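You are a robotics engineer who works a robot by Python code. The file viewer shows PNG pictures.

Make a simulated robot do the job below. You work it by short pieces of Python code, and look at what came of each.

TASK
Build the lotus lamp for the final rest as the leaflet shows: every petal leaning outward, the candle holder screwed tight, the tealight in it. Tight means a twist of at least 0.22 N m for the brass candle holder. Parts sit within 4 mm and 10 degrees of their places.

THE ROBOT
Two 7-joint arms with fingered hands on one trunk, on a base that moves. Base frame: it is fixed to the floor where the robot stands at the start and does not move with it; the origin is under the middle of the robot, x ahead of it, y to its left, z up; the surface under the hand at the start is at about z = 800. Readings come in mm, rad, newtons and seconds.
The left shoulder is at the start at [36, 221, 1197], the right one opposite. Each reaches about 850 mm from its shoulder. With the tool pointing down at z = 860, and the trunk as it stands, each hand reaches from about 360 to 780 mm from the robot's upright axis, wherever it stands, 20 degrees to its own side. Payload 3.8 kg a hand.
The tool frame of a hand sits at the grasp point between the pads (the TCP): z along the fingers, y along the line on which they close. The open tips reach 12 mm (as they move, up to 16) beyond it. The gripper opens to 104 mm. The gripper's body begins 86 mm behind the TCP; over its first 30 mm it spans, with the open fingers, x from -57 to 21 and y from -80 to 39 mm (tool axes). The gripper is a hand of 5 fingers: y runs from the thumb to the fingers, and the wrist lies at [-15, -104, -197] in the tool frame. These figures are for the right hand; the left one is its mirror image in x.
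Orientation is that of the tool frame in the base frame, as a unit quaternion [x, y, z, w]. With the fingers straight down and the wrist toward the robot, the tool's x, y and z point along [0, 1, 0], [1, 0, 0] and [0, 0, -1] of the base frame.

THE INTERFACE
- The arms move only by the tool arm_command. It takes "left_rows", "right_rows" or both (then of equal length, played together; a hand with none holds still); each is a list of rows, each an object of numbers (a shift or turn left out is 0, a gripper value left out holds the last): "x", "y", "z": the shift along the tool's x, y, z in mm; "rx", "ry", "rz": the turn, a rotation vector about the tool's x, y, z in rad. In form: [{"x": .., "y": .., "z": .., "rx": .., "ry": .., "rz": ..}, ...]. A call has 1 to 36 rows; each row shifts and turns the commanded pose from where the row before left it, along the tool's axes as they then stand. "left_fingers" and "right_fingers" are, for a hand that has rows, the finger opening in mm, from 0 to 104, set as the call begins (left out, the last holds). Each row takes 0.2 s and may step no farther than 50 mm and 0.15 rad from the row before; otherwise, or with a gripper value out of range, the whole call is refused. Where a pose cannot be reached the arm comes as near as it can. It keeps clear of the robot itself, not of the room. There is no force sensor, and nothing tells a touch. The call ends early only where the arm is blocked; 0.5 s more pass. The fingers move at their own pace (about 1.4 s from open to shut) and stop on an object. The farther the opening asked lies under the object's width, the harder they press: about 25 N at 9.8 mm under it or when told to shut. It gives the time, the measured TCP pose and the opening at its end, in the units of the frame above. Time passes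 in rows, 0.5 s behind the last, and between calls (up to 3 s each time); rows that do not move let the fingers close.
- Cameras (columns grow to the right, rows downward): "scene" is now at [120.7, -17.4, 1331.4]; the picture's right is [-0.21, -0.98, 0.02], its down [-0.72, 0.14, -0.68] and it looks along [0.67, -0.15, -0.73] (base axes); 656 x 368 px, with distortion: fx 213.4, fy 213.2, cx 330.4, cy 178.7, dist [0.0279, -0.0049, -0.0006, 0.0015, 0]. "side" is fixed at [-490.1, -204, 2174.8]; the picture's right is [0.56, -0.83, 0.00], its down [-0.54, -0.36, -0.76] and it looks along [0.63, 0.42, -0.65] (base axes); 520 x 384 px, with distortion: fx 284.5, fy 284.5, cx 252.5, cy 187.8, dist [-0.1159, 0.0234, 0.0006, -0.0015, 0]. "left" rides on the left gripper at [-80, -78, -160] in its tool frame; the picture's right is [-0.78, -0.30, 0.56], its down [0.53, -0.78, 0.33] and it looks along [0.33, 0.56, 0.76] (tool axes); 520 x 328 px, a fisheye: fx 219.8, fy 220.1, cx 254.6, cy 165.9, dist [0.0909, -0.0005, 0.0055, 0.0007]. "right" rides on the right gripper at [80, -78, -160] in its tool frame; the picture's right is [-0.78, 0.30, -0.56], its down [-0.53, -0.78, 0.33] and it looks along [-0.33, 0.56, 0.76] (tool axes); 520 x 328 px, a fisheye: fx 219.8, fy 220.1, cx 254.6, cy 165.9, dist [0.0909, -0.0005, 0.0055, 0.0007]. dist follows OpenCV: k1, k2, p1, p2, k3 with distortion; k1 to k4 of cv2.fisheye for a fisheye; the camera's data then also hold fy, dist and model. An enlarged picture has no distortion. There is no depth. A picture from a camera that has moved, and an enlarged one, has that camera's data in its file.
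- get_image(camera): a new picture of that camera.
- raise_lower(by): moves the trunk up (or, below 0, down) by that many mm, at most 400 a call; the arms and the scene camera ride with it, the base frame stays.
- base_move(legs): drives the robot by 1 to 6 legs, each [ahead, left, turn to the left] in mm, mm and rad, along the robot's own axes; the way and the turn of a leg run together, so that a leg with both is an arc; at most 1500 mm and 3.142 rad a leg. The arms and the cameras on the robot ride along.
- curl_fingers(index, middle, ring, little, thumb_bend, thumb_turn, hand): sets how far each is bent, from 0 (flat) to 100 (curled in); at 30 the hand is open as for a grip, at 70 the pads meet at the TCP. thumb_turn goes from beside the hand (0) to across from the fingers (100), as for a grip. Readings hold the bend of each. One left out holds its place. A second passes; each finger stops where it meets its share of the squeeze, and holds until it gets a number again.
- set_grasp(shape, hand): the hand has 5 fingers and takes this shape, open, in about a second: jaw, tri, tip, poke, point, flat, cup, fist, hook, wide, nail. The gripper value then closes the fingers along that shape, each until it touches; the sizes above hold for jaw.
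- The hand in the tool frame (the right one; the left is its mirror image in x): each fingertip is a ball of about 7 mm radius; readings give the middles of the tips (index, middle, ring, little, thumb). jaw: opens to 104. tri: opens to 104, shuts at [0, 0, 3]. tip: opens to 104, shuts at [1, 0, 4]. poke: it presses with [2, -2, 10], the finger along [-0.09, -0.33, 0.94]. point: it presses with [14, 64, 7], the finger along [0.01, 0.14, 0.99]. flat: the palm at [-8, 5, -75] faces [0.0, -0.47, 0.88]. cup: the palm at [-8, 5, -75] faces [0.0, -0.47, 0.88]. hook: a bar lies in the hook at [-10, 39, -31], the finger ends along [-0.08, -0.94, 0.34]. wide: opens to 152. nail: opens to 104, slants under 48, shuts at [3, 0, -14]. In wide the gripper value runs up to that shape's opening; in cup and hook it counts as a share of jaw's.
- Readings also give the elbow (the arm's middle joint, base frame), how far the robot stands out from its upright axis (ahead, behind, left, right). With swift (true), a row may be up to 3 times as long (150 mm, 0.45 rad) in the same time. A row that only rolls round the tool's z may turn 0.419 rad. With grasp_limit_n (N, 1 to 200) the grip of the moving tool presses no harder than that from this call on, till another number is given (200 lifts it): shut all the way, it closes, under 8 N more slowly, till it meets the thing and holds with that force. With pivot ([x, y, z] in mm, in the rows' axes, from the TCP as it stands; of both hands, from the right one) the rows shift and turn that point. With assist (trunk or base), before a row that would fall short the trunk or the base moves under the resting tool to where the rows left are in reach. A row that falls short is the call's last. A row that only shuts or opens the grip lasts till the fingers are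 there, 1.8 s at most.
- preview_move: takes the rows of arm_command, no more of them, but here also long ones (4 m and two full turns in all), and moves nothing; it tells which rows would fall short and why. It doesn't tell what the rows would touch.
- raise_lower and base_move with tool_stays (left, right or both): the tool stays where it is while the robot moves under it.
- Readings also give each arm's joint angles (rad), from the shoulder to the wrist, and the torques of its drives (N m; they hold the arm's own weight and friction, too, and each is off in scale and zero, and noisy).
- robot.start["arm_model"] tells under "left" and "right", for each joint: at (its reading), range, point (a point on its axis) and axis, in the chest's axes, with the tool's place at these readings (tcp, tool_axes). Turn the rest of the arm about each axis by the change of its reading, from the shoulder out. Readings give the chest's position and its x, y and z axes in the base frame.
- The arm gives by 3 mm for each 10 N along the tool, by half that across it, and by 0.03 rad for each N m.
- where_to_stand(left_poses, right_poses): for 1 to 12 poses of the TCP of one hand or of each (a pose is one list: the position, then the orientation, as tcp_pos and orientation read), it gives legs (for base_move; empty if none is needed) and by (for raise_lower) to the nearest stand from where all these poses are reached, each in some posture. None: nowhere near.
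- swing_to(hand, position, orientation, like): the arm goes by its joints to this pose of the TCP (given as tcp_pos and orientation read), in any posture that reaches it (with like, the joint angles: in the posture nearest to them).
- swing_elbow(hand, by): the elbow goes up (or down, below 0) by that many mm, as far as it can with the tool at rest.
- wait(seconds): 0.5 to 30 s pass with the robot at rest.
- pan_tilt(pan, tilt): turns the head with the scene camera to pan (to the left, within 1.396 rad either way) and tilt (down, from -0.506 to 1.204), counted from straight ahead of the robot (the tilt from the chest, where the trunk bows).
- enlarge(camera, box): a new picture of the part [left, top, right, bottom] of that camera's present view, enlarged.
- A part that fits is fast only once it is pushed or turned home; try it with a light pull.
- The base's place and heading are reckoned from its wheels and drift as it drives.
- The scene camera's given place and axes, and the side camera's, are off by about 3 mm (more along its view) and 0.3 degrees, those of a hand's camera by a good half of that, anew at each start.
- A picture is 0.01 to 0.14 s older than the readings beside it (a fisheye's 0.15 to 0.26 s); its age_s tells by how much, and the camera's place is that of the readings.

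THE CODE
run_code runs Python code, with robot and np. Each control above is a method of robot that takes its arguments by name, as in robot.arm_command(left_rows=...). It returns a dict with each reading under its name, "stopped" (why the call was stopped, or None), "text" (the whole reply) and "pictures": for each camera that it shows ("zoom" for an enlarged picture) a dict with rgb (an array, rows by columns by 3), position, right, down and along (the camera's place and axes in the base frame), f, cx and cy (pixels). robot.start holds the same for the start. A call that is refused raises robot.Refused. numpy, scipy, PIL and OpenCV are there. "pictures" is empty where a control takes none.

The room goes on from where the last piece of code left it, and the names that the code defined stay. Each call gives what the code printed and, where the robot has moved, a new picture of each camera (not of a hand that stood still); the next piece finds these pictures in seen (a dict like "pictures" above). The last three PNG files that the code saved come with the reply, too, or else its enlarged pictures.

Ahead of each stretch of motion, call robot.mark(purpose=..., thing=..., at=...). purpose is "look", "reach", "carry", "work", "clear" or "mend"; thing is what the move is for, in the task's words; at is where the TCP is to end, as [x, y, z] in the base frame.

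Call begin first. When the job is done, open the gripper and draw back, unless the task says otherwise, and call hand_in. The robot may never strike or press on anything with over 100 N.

Request:
begin()

```text
The code runs in /workdir/runs/start0.
clock: 0.0
left_tcp_pos: [517.2, 110.6, 1060.5]
left_orientation: [0.707, 0.707, 0.0, 0.0]
left_opening: 103.8
left_shape: jaw
left_bend: [30.0, 30.0, 30.0, 30.0, 30.0, 97.0]
left_fingertips: [[-6.0, 57.9, 2.8], [10.5, 58.7, 4.2], [28.7, 59.8, -0.3], [42.6, 57.5, -19.2], [0.4, -59.0, 2.4]]
left_joint angles: [0.813, 0.103, -0.346, 1.969, 0.134, -2.004, 0.396]
left_joint torques: [14.32, -1.29, 2.2, 4.42, -0.23, 0.37, 0.07]
left_elbow: [252.1, 242.7, 997.8]
right_tcp_pos: [473.1, -325.2, 1102.9]
right_orientation: [0.707, 0.707, 0.001, 0.0]
right_opening: 103.6
right_shape: jaw
right_bend: [30.0, 30.0, 30.0, 30.0, 30.0, 97.0]
right_fingertips: [[5.9, 58.0, 3.2], [-10.9, 59.0, 4.2], [-27.3, 58.3, 0.4], [-43.1, 56.9, -18.8], [-0.4, -59.2, 2.7]]
right_joint angles: [-0.112, 1.852, 0.394, 2.073, 1.508, -1.068, 0.688]
right_joint torques: [9.15, 8.59, 7.93, -2.3, -0.42, 0.6, -0.08]
right_elbow: [81.2, -497.4, 1280.4]
trunk travel left (down, up): [-272.0, 184.0]
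robot x, y, heading: [3.3, -0.6, 0.0]
stands out: [593.0, 316.0, 301.0, 574.0]
chest position: [-3.0, 0.8, 1200.0]
chest axes: [[0.9959, 0.0, -0.0905], [0.0, 1.0, 0.0001], [0.0905, -0.0001, 0.9959]]
head pan, tilt: [-0.208, 0.731]
at 0 s; pictures: scene, right, left, side
```

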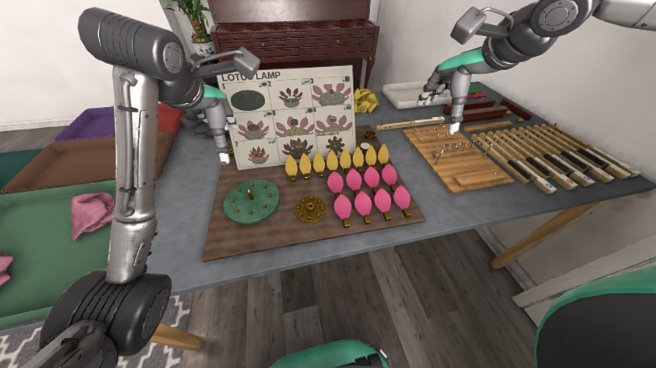

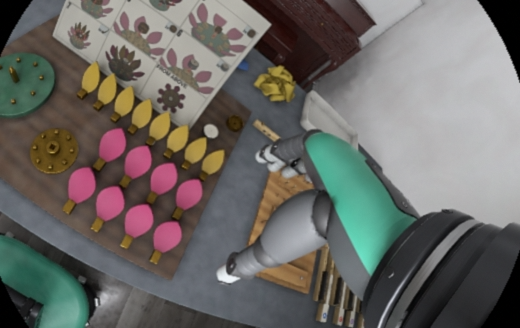

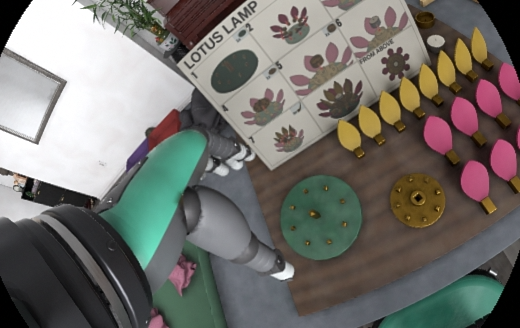

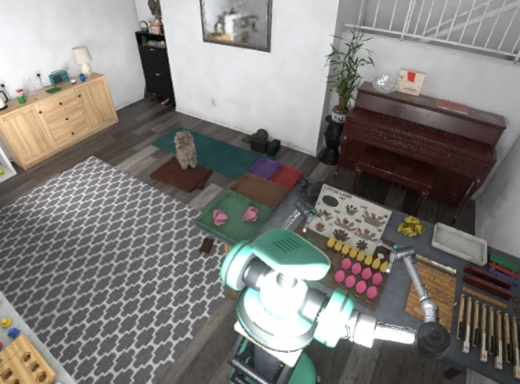

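```python
from PIL import Image
import os
print(os.getcwd())
def save(p, name):
    Image.fromarray(p['rgb']).save(name)
r = robot.enlarge(camera='scene', box=[215,60,365,172])
print(r['text'])
z = r['pictures']['zoom']; print({k:v for k,v in z.items() if k!='rgb'}, z['rgb'].shape)
save(z,'leaf_scene.png')
r = robot.enlarge(camera='left', box=[170,0,430,170])
save(r['pictures']['zoom'],'leaf_left.png')
r = robot.enlarge(camera='scene', box=[210,120,430,250])
save(r['pictures']['zoom'],'parts_scene.png')
print(robot.start.keys())
print(robot.start['arm_model'])
```

```text
/workdir/runs/start0
3.36 times; it has an f, cx and cy of its own
{'position': array([ 120.7,  -17.4, 1331.4]), 'right': array([-0.2055, -0.9785,  0.0186]), 'down': array([-0.7177,  0.1378, -0.6825]), 'along': array([ 0.6653, -0.1536, -0.7306]), 'f': 716.5, 'cx': 462.5, 'cy': 395.1, 'age_s': 0.022} (373, 656, 3)
dict_keys(['stopped', 'text', 'clock', 'left_tcp_pos', 'left_orientation', 'left_opening', 'left_shape', 'left_bend', 'left_fingertips', 'left_joint angles', 'left_joint torques', 'left_elbow', 'right_tcp_pos', 'right_orientation', 'right_opening', 'right_shape', 'right_bend', 'right_fingertips', 'right_joint angles', 'right_joint torques', 'right_elbow', 'trunk travel left (down, up)', 'robot x, y, heading', 'stands out', 'chest position', 'chest axes', 'head pan, tilt', 'pictures', 'arm_model'])
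{'left': {'at': [0.8135, 0.10263, -0.3454, 1.96873, 0.13509, -2.00381, 0.39619], 'range': [[-1.15192, 2.96706], [-0.40143, 2.56563], [-2.56563, 2.56563], [0.03491, 2.51327], [-2.86234, 2.86234], [-2.00713, 2.00713], [-3.00197, 3.00197]], 'point': [[39.7, 152.2, 0.2], [39.7, 221.2, 0.2], [103.1, 230.2, -59.6], [270.7, 241.1, -179.7], [333.7, 203.3, -99.2], [409.3, 125.2, 95.6], [446.2, 125.2, 54.9]], 'axis': [[0.0, -1.0, 0.0001], [0.6868, 0.0001, 0.7269], [-0.7231, -0.1024, 0.6832], [-0.1625, -0.936, -0.3122], [-0.3388, 0.3501, -0.8733], [-0.2858, -0.9226, -0.259], [-0.6715, 0.0, 0.741]], 'slides': [False, False, False, False, False, False, False], 'tcp': [531.1, 110.2, -91.4], 'tool_axes': [[-0.0001, 1.0, -0.0001], [0.9959, 0.0002, 0.0903], [0.0903, -0.0001, -0.9959]]}, 'right': {'at': [-0.11257, 1.85267, 0.39514, 2.07363, 1.50814, -1.06884, 0.68783], 'range': [[-1.15192, 2.96706], [-0.40143, 2.56563], [-2.56563, 2.56563], [0.03491, 2.51327], [-2.86234, 2.86234], [-2.00713, 2.00713], [-3.00197, 3.00197]], 'point': [[39.7, -152.0, 0.3], [39.7, -221.0, 0.3], [42.5, -305.2, 24.5], [77.2, -498.3, 88.8], [178.2, -463.3, 110.0], [362.2, -339.1, 131.8], [399.1, -339.1, 91.1]], 'axis': [[0.0, -1.0, 0.0001], [-0.9937, 0.0, 0.1121], [0.0312, -0.9605, 0.2764], [-0.2831, 0.2567, 0.9241], [0.8249, 0.5567, 0.098], [0.4706, -0.7724, 0.4265], [0.6714, -0.0002, -0.7411]], 'slides': [False, False, False, False, False, False, False], 'tcp': [484.0, -324.2, -55.2], 'tool_axes': [[-0.0001, 1.0, -0.0003], [0.9959, 0.0001, 0.0901], [0.0901, -0.0003, -0.9959]]}}
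at 0 s; pictures: leaf_scene.png, leaf_left.png, parts_scene.png
```

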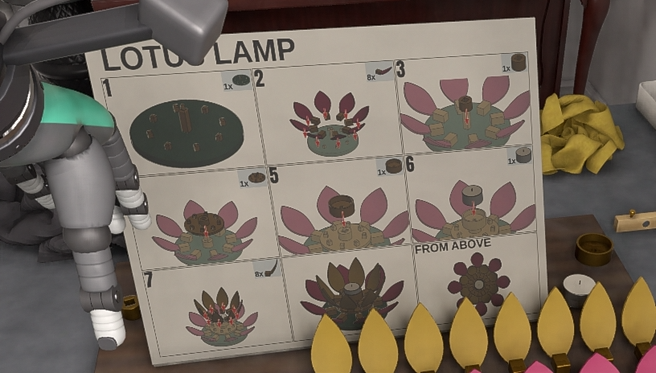

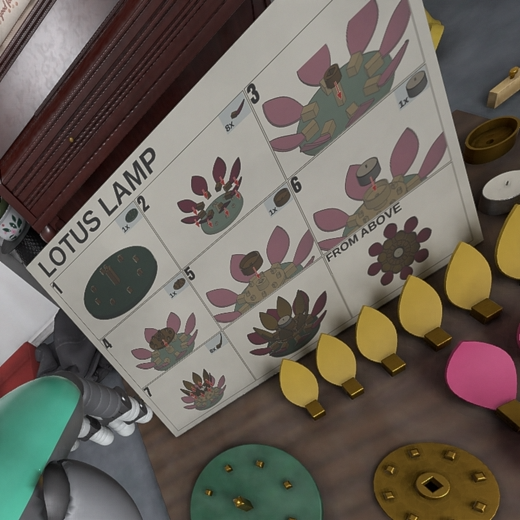

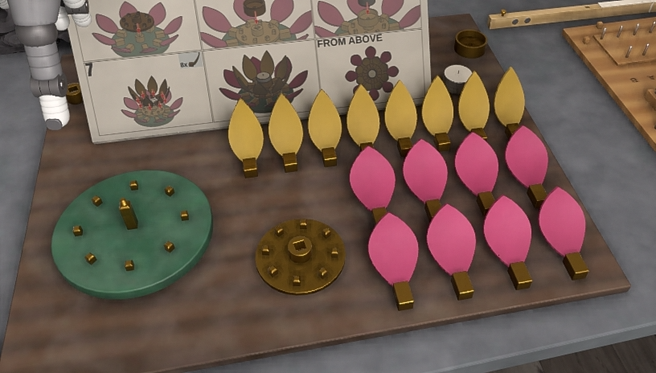

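```python
import cv2
def zoom(cam, box, name=None, scale=1):
    r = robot.enlarge(camera=cam, box=[float(b) for b in box])
    z = r['pictures']['zoom']
    if name:
        im = Image.fromarray(z['rgb'])
        if scale!=1: im = im.resize((int(im.width*scale), int(im.height*scale)), Image.LANCZOS)
        im.save(name)
    print(r['text'].split('\n')[0], z['f'], z['cx'], z['cy'])
    return z
a=zoom('scene',[222,76,312,126],'a.png',2)
b=zoom('scene',[270,70,360,122],'b.png',2)
c=zoom('scene',[228,105,318,165],'c.png',2)
```

```text
7.34 times; it has an f, cx and cy of its own 1566.4 790.6 753.2
7.25 times; it has an f, cx and cy of its own 1547.2 439.4 782.7
6.23 times; it has an f, cx and cy of its own 1328.9 683.9 457.7
at 0 s; pictures: a.png, b.png, c.png
```

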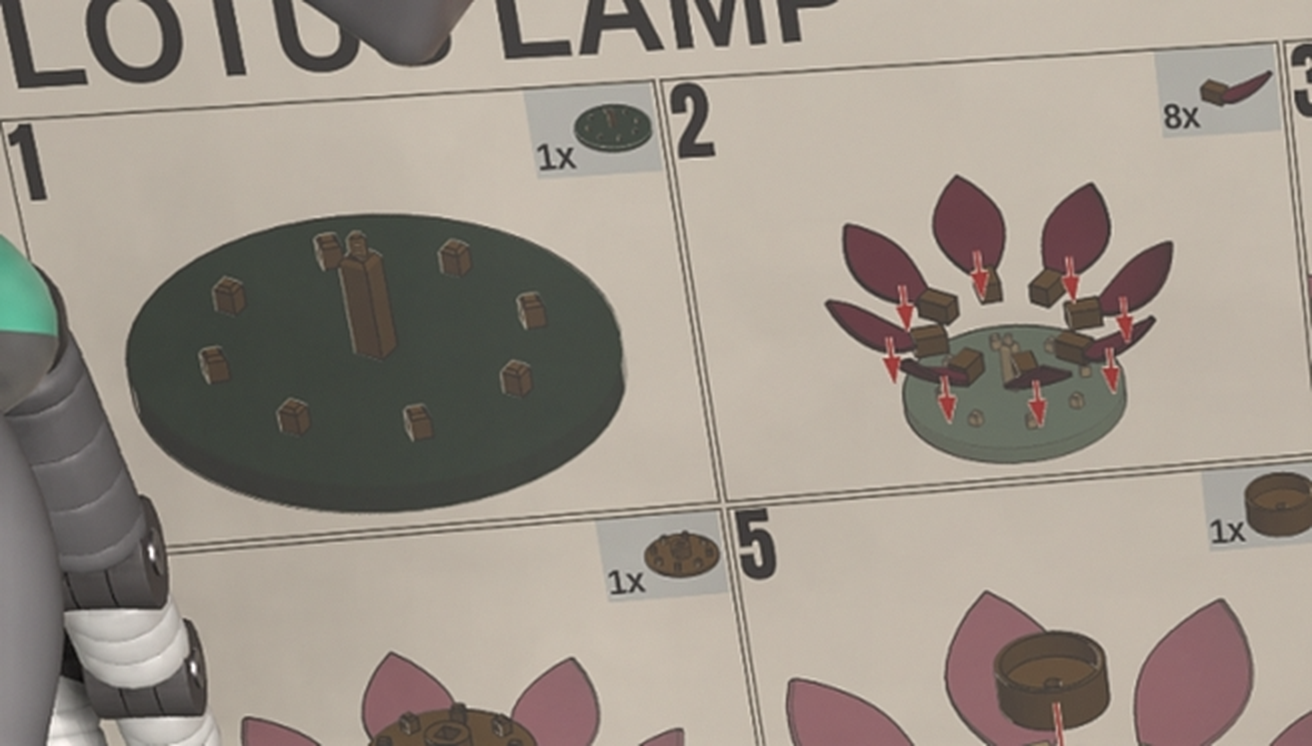

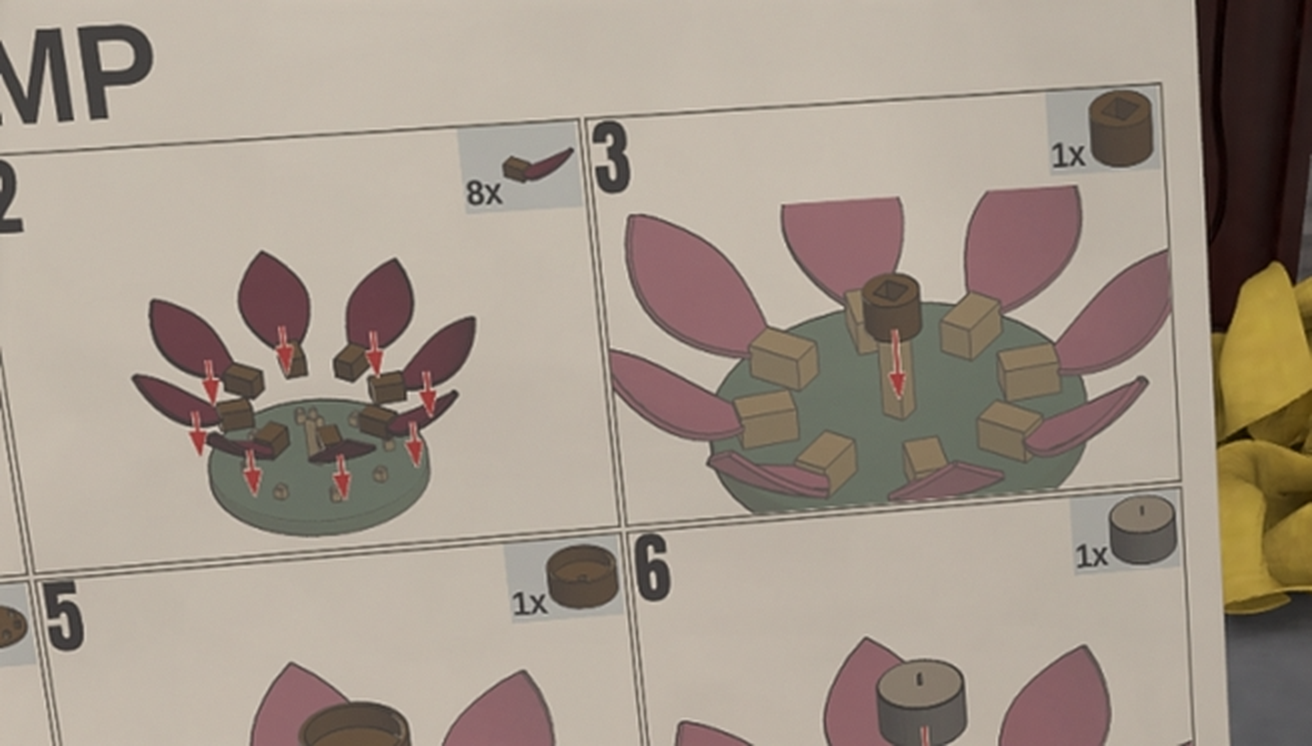

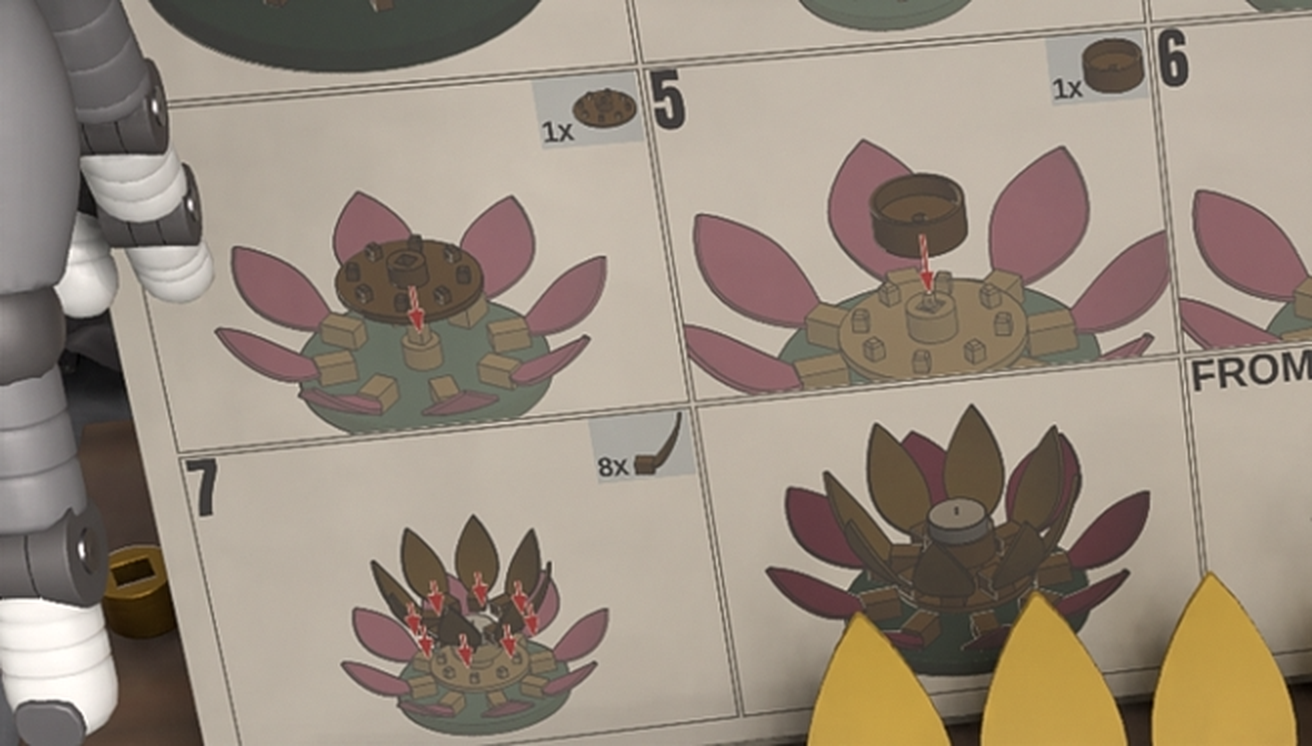

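```python
a=zoom('scene',[290,105,380,165],'a.png',2)
b=zoom('scene',[220,175,290,228],'b.png',2)
c=zoom('scene',[285,180,375,232],'c.png',2)
```

```text
6.24 times; it has an f, cx and cy of its own 1332.4 299.8 458.4
7.04 times; it has an f, cx and cy of its own 1502.5 856.6 25.9
7.17 times; it has an f, cx and cy of its own 1530.4 331.1 -9.3
at 0 s; pictures: a.png, b.png, c.png
```

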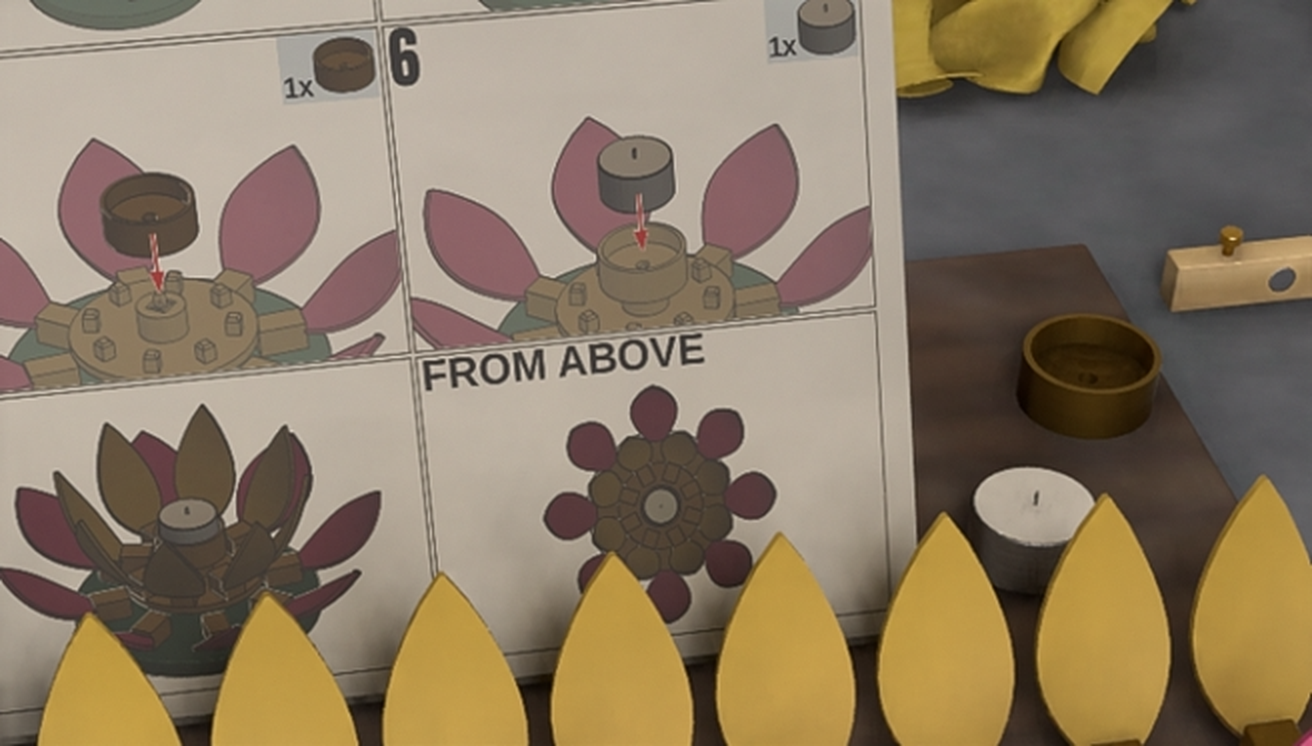

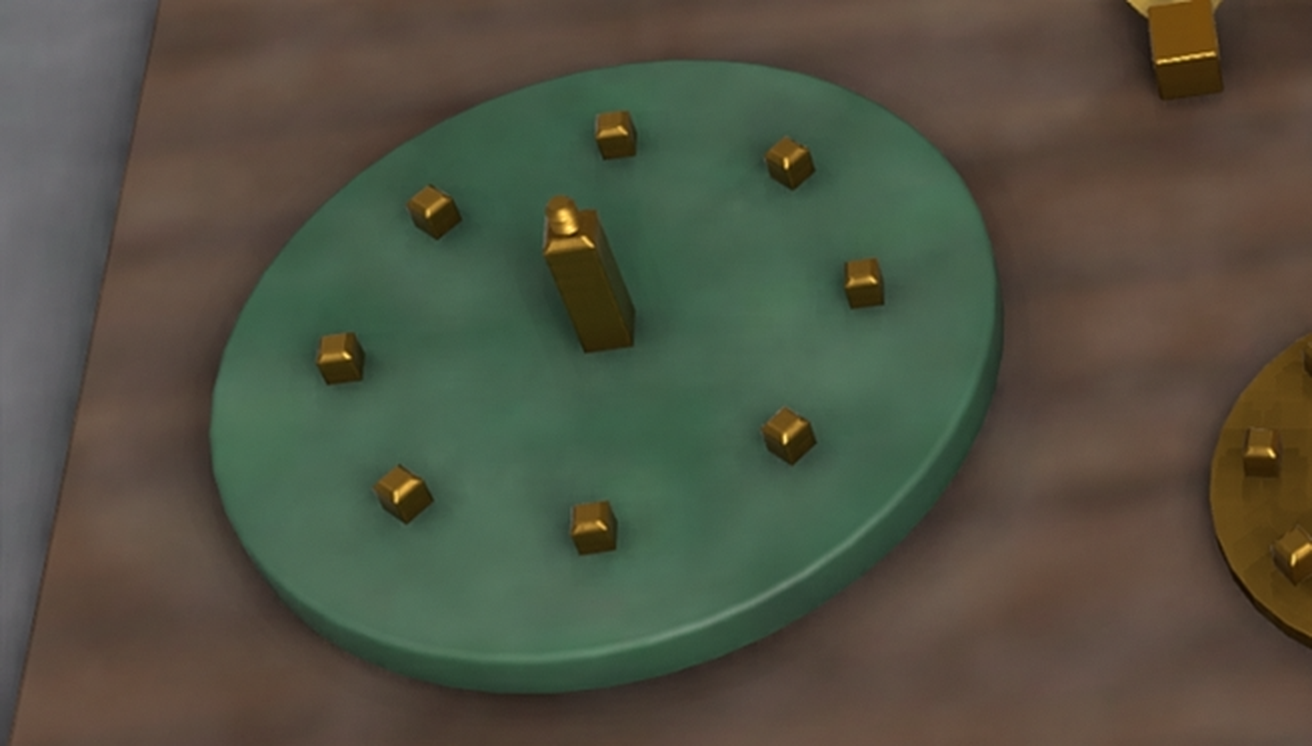

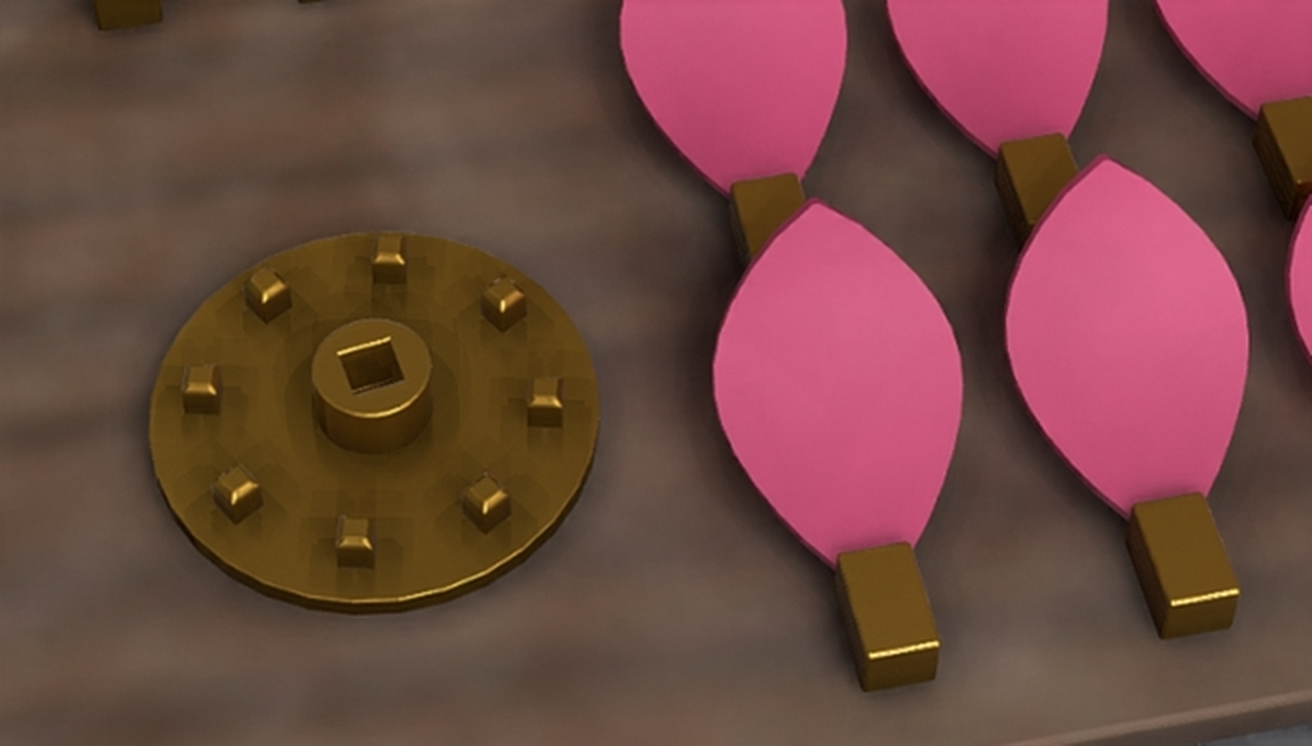

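```python
a=zoom('left',[272,168,368,264],'a.png',2)
b=zoom('left',[380,160,460,240],'b.png',2)
c=zoom('right',[50,100,220,270],'c.png',2)
```

```text
4.70 times; it has an f, cx and cy of its own 1033.4 -81.9 -5.1
3.85 times; it has an f, cx and cy of its own 846.0 -524.7 86.1
2.12 times; it has an f, cx and cy of its own 466.9 594.0 200.4
at 0 s; pictures: a.png, b.png, c.png
```

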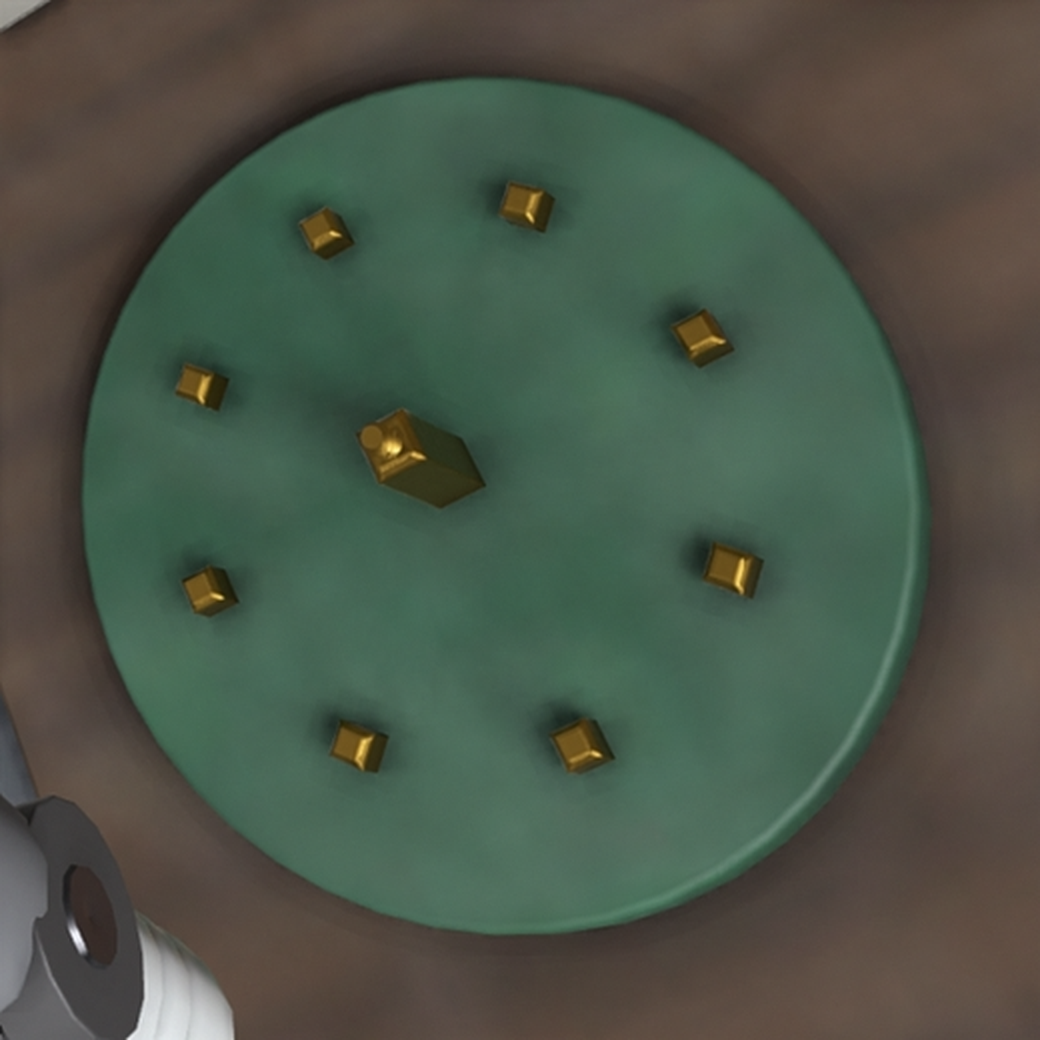

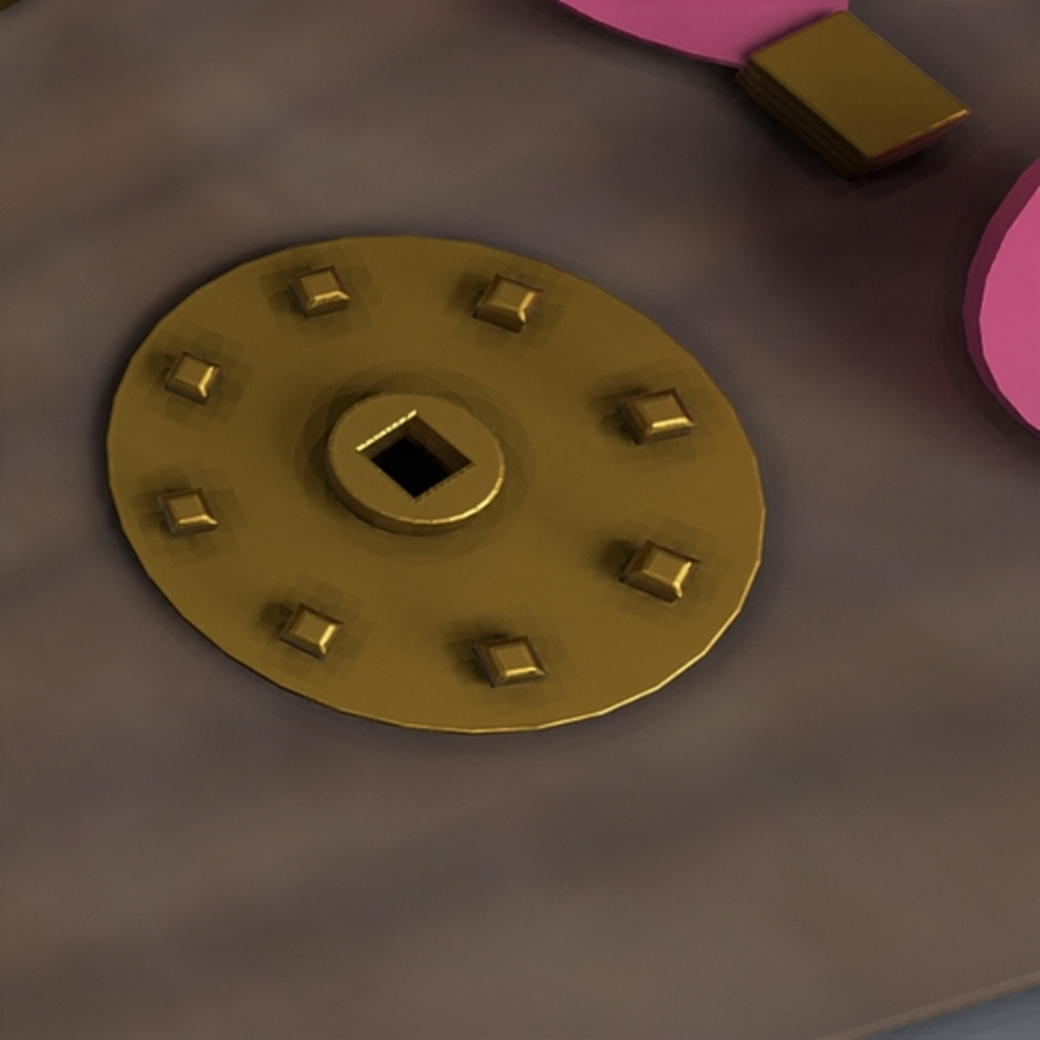

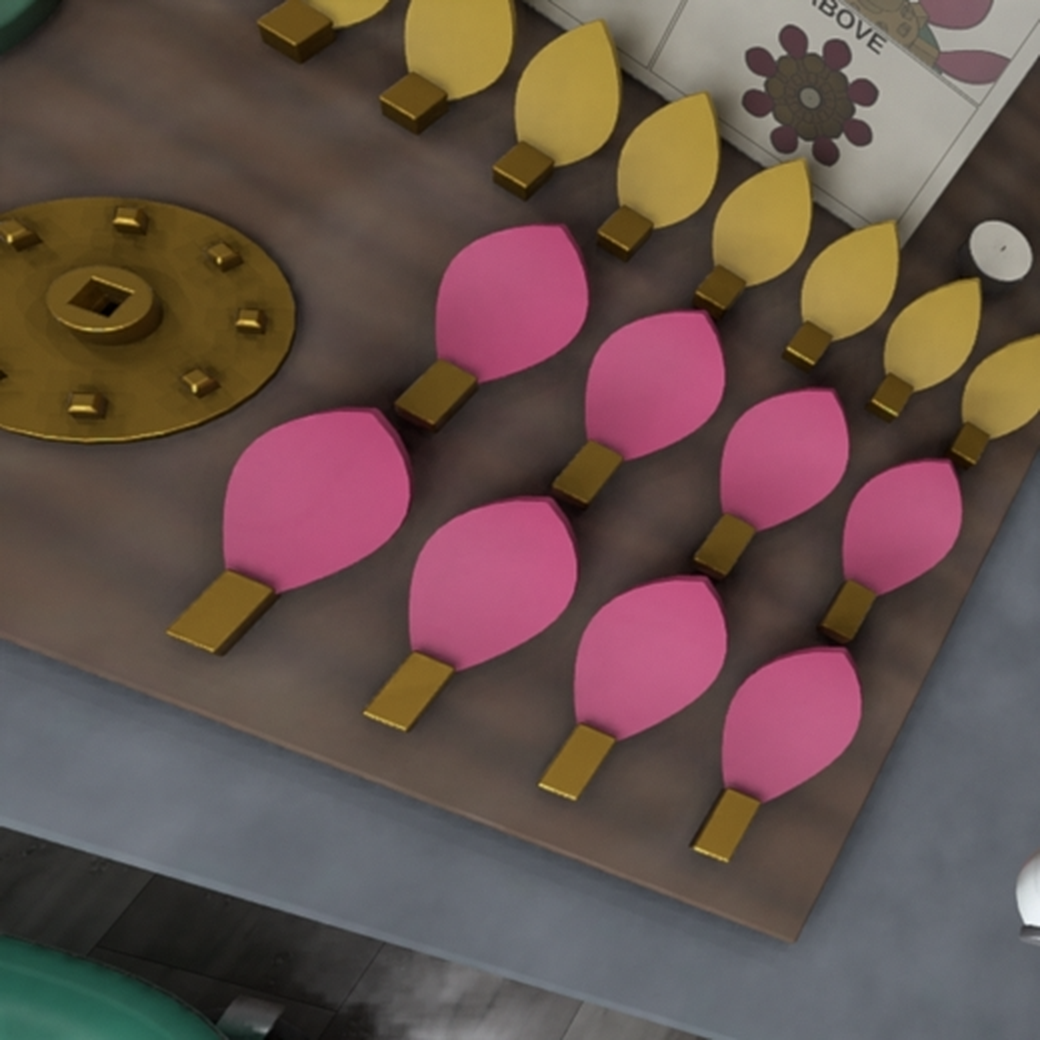

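```python
import time, pickle
print(os.cpu_count())
from scipy.spatial.transform import Rotation as Rot
from scipy.optimize import least_squares
np.set_printoptions(precision=3, suppress=True, linewidth=160)
def camR(c):
    M=np.array([c['right'],c['down'],c['along']],float).T
    U,_,Vt=np.linalg.svd(M); return U@Vt
def proj(c,P):
    P=np.asarray(P,float); q=(P-c['position'])@camR(c)
    return np.stack([c['f']*q[...,0]/q[...,2]+c['cx'], c['f']*q[...,1]/q[...,2]+c['cy']],-1)
def ray(c,uv):
    uv=np.asarray(uv,float)
    d=np.stack([(uv[...,0]-c['cx'])/c['f'],(uv[...,1]-c['cy'])/c['f'],np.ones(uv.shape[:-1])],-1)@camR(c).T
    return d/np.linalg.norm(d,axis=-1,keepdims=True)
def onz(c,uv,z):
    d=ray(c,uv); t=(z-c['position'][2])/d[...,2]
    return c['position']+d*t[...,None]
def tri(obs):
    A=np.zeros((3,3)); b=np.zeros(3)
    for c,uv in obs:
        d=ray(c,uv); M=np.eye(3)-np.outer(d,d); A+=M; b+=M@c['position']
    P=np.linalg.solve(A,b)
    return P,[float(np.linalg.norm(np.cross(P-c['position'],ray(c,uv)))) for c,uv in obs]
def zoom(cam, box, name=None, scale=1):
    r = robot.enlarge(camera=cam, box=[float(b) for b in box])
    z = dict(r['pictures']['zoom']); z['cam']=cam
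    if name:
        im = Image.fromarray(z['rgb'])
        if scale!=1: im = im.resize((int(im.width*scale), int(im.height*scale)), Image.LANCZOS)
        im.save(name)
    return z
sb=zoom('scene',[220,175,290,228]); lb=zoom('left',[272,168,368,264])
h=lambda p:(np.array(p,float)+.5)/2-.5
S=[(613,122),(790,152),(862,271),(788,422),(592,514),(400,481),(338,344),(429,199),(559,203)]
L=[(321,231),(521,202),(697,333),(724,567),(574,743),(352,742),(202,587),(195,382),(372,437)]
for k in range(8):
    print(k,[tri([(sb,h(S[i])),(lb,h(L[(i+k)%8]))])[1][0].__round__(1) for i in range(8)])
print(tri([(sb,h(S[8])),(lb,h(L[8]))]))
for k,v in robot.start['pictures'].items(): print(k,{a:b for a,b in v.items() if a!='rgb'})
r=robot.get_image(camera='left'); print(r.keys(), r['text'])
```

```text
2
0 [0.2, 0.0, 0.3, 0.4, 0.2, 0.1, 0.1, 0.3]
1 [16.9, 4.7, 9.0, 18.4, 18.7, 8.0, 9.8, 20.5]
2 [19.2, 3.7, 23.9, 35.2, 29.3, 2.4, 34.3, 35.8]
3 [10.3, 17.1, 38.0, 45.7, 23.5, 32.8, 49.6, 36.0]
4 [3.0, 29.6, 46.7, 44.1, 7.5, 51.8, 48.1, 25.7]
5 [15.1, 36.9, 45.6, 22.0, 34.5, 49.7, 36.1, 11.5]
6 [21.5, 34.7, 29.0, 6.3, 35.1, 35.5, 20.1, 1.1]
7 [17.1, 19.0, 6.1, 11.8, 20.0, 16.7, 5.9, 6.9]
(array([555.66 , 123.349, 857.305]), [0.06573652644748004, 0.06573652644752535])
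scene {'position': array([ 120.7,  -17.4, 1331.4]), 'right': array([-0.205, -0.979,  0.019]), 'down': array([-0.718,  0.138, -0.682]), 'along': array([ 0.665, -0.154, -0.731]), 'f': 213.4, 'cx': 330.4, 'cy': 178.7, 'fy': 213.2, 'dist': array([ 0.028, -0.005, -0.001,  0.002,  0.   ]), 'model': 'radial', 'age_s': 0.022}
right {'position': array([ 396.8, -244.5, 1260.7]), 'right': array([ 0.296, -0.776,  0.557]), 'down': array([-0.777, -0.535, -0.332]), 'along': array([ 0.556, -0.334, -0.761]), 'f': 219.8, 'cx': 254.6, 'cy': 165.9, 'fy': 220.1, 'dist': array([ 0.091, -0.001,  0.005,  0.001]), 'model': 'fisheye', 'age_s': 0.236}
left {'position': array([ 440.3,   30.4, 1221.1]), 'right': array([-0.296, -0.776, -0.557]), 'down': array([-0.777,  0.535, -0.331]), 'along': array([ 0.555,  0.335, -0.762]), 'f': 219.8, 'cx': 254.6, 'cy': 165.9, 'fy': 220.1, 'dist': array([ 0.091, -0.001,  0.005,  0.001]), 'model': 'fisheye', 'age_s': 0.187}
side {'position': array([-490.1, -204. , 2174.8]), 'right': array([ 0.559, -0.829,  0.   ]), 'down': array([-0.54 , -0.364, -0.759]), 'along': array([ 0.629,  0.424, -0.651]), 'f': 284.5, 'cx': 252.5, 'cy': 187.8, 'fy': 284.5, 'dist': array([-0.116,  0.023,  0.001, -0.002,  0.   ]), 'model': 'radial', 'age_s': 0.045}
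dict_keys(['stopped', 'text', 'taken', 'pictures']) taken
at 0 s; pictures: 014_zoom.png, 015_zoom.png
```

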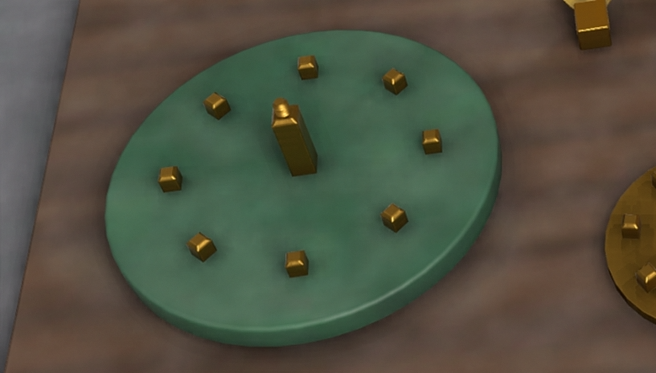

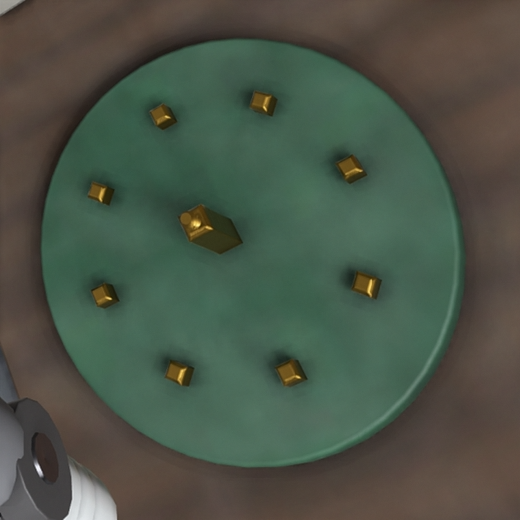

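```python
PG=np.array([tri([(sb,h(S[i])),(lb,h(L[i]))])[0] for i in range(8)])
print(PG); c=PG.mean(0); print(c, np.linalg.norm(PG[:,:2]-c[:2],axis=1), np.degrees(np.arctan2(PG[:,1]-c[1],PG[:,0]-c[0])))
CAM={'scene':dict(W=656,H=368,fx=213.4,fy=213.2,cx=330.4,cy=178.7,dist=np.array([0.0279,-0.0049,-0.0006,0.0015,0]),fish=False),
'side':dict(W=520,H=384,fx=284.5,fy=284.5,cx=252.5,cy=187.8,dist=np.array([-0.1159,0.0234,0.0006,-0.0015,0]),fish=False),
'left':dict(W=520,H=328,fx=219.8,fy=220.1,cx=254.6,cy=165.9,dist=np.array([0.0909,-0.0005,0.0055,0.0007]),fish=True)}
CAM['right']=CAM['left']
def rawproj(cam,c,P):
    P=np.atleast_2d(np.asarray(P,float)); q=(P-c['position'])@camR(c); C=CAM[cam]
    if C['fish']:
        r=np.hypot(q[:,0],q[:,1]); th=np.arctan2(r,q[:,2]); k=C['dist']
        td=th*(1+k[0]*th**2+k[1]*th**4+k[2]*th**6+k[3]*th**8)
        return np.stack([C['fx']*td*q[:,0]/r+C['cx'],C['fy']*td*q[:,1]/r+C['cy']],-1)
    K=np.array([[C['fx'],0,C['cx']],[0,C['fy'],C['cy']],[0,0,1]])
    return cv2.projectPoints(q,np.zeros(3),np.zeros(3),K,C['dist'])[0][:,0]
def zoomat(cam,c,P,half,name=None,scale=1):
    uv=rawproj(cam,c,P)[0]; C=CAM[cam]
    hx,hy=(half*656/373,half) if cam=='scene' else (half,half)
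    box=[max(0,uv[0]-hx),max(0,uv[1]-hy),min(C['W'],uv[0]+hx),min(C['H'],uv[1]+hy)]
    return zoom(cam,box,name,scale)
P0=robot.start['pictures']
T0={'scene':[],'left':[],'right':[]}
for box in [[210,170,310,232],[275,135,365,190],[285,178,375,232],[335,135,425,190],[340,178,430,232],[335,108,425,160],[195,120,285,175],[195,205,295,268]]:
    T0['scene'].append(zoom('scene',box))
for box in [[275,172,365,262],[380,165,455,235],[330,90,410,170],[385,55,465,135],[440,20,520,100],[415,105,485,175],[450,150,520,220],[460,85,520,145],[400,0,470,70]]:
    T0['left'].append(zoom('left',box))
for box in [[0,50,65,120],[22,118,88,184],[55,160,130,240],[110,195,190,270],[85,120,160,195],[140,155,215,230],[70,55,145,135],[125,90,200,165],[170,110,250,190]]:
    T0['right'].append(zoom('right',box))
pickle.dump(T0,open('T0.pkl','wb'))
def mont(zs,name,cols=3,w=440):
    ims=[cv2.resize(z['rgb'] if isinstance(z,dict) else z,None,fx=w/(z['rgb'] if isinstance(z,dict) else z).shape[1],fy=w/(z['rgb'] if isinstance(z,dict) else z).shape[1],interpolation=cv2.INTER_AREA) for z in zs]
    H=max(i.shape[0] for i in ims); rows=-(-len(ims)//cols)
    M=np.zeros((rows*H,cols*w,3),np.uint8)
    for k,i in enumerate(ims): M[k//cols*H:k//cols*H+i.shape[0],k%cols*w:k%cols*w+i.shape[1]]=i
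    Image.fromarray(M).save(name)
mont(T0['left'],'a.png',3,400); mont(T0['right'],'b.png',3,400); mont(T0['scene'],'c.png',2,600)
print([round(z['f']) for k in T0 for z in T0[k]])
```

```text
[[609.046 122.698 823.251]
 [593.966  84.528 821.656]
 [555.099  68.878 823.1  ]
 [516.852  84.919 823.874]
 [501.256 123.078 823.957]
 [517.516 161.287 823.134]
 [556.025 176.939 823.107]
 [594.637 161.484 821.917]]
[555.55  122.976 822.999] [53.497 54.352 54.1   54.276 54.293 53.984 53.965 54.87 ] [  -0.298  -45.024  -90.477 -135.478  179.892  134.792   89.495   44.572]
[1284, 1450, 1473, 1450, 1473, 1533, 1450, 1268, 1104, 924, 1081, 752, 294, 819, 635, 257, 662, 276, 865, 919, 1076, 1120, 1335, 918, 1258, 1349]
at 0 s; pictures: a.png, b.png, c.png
```

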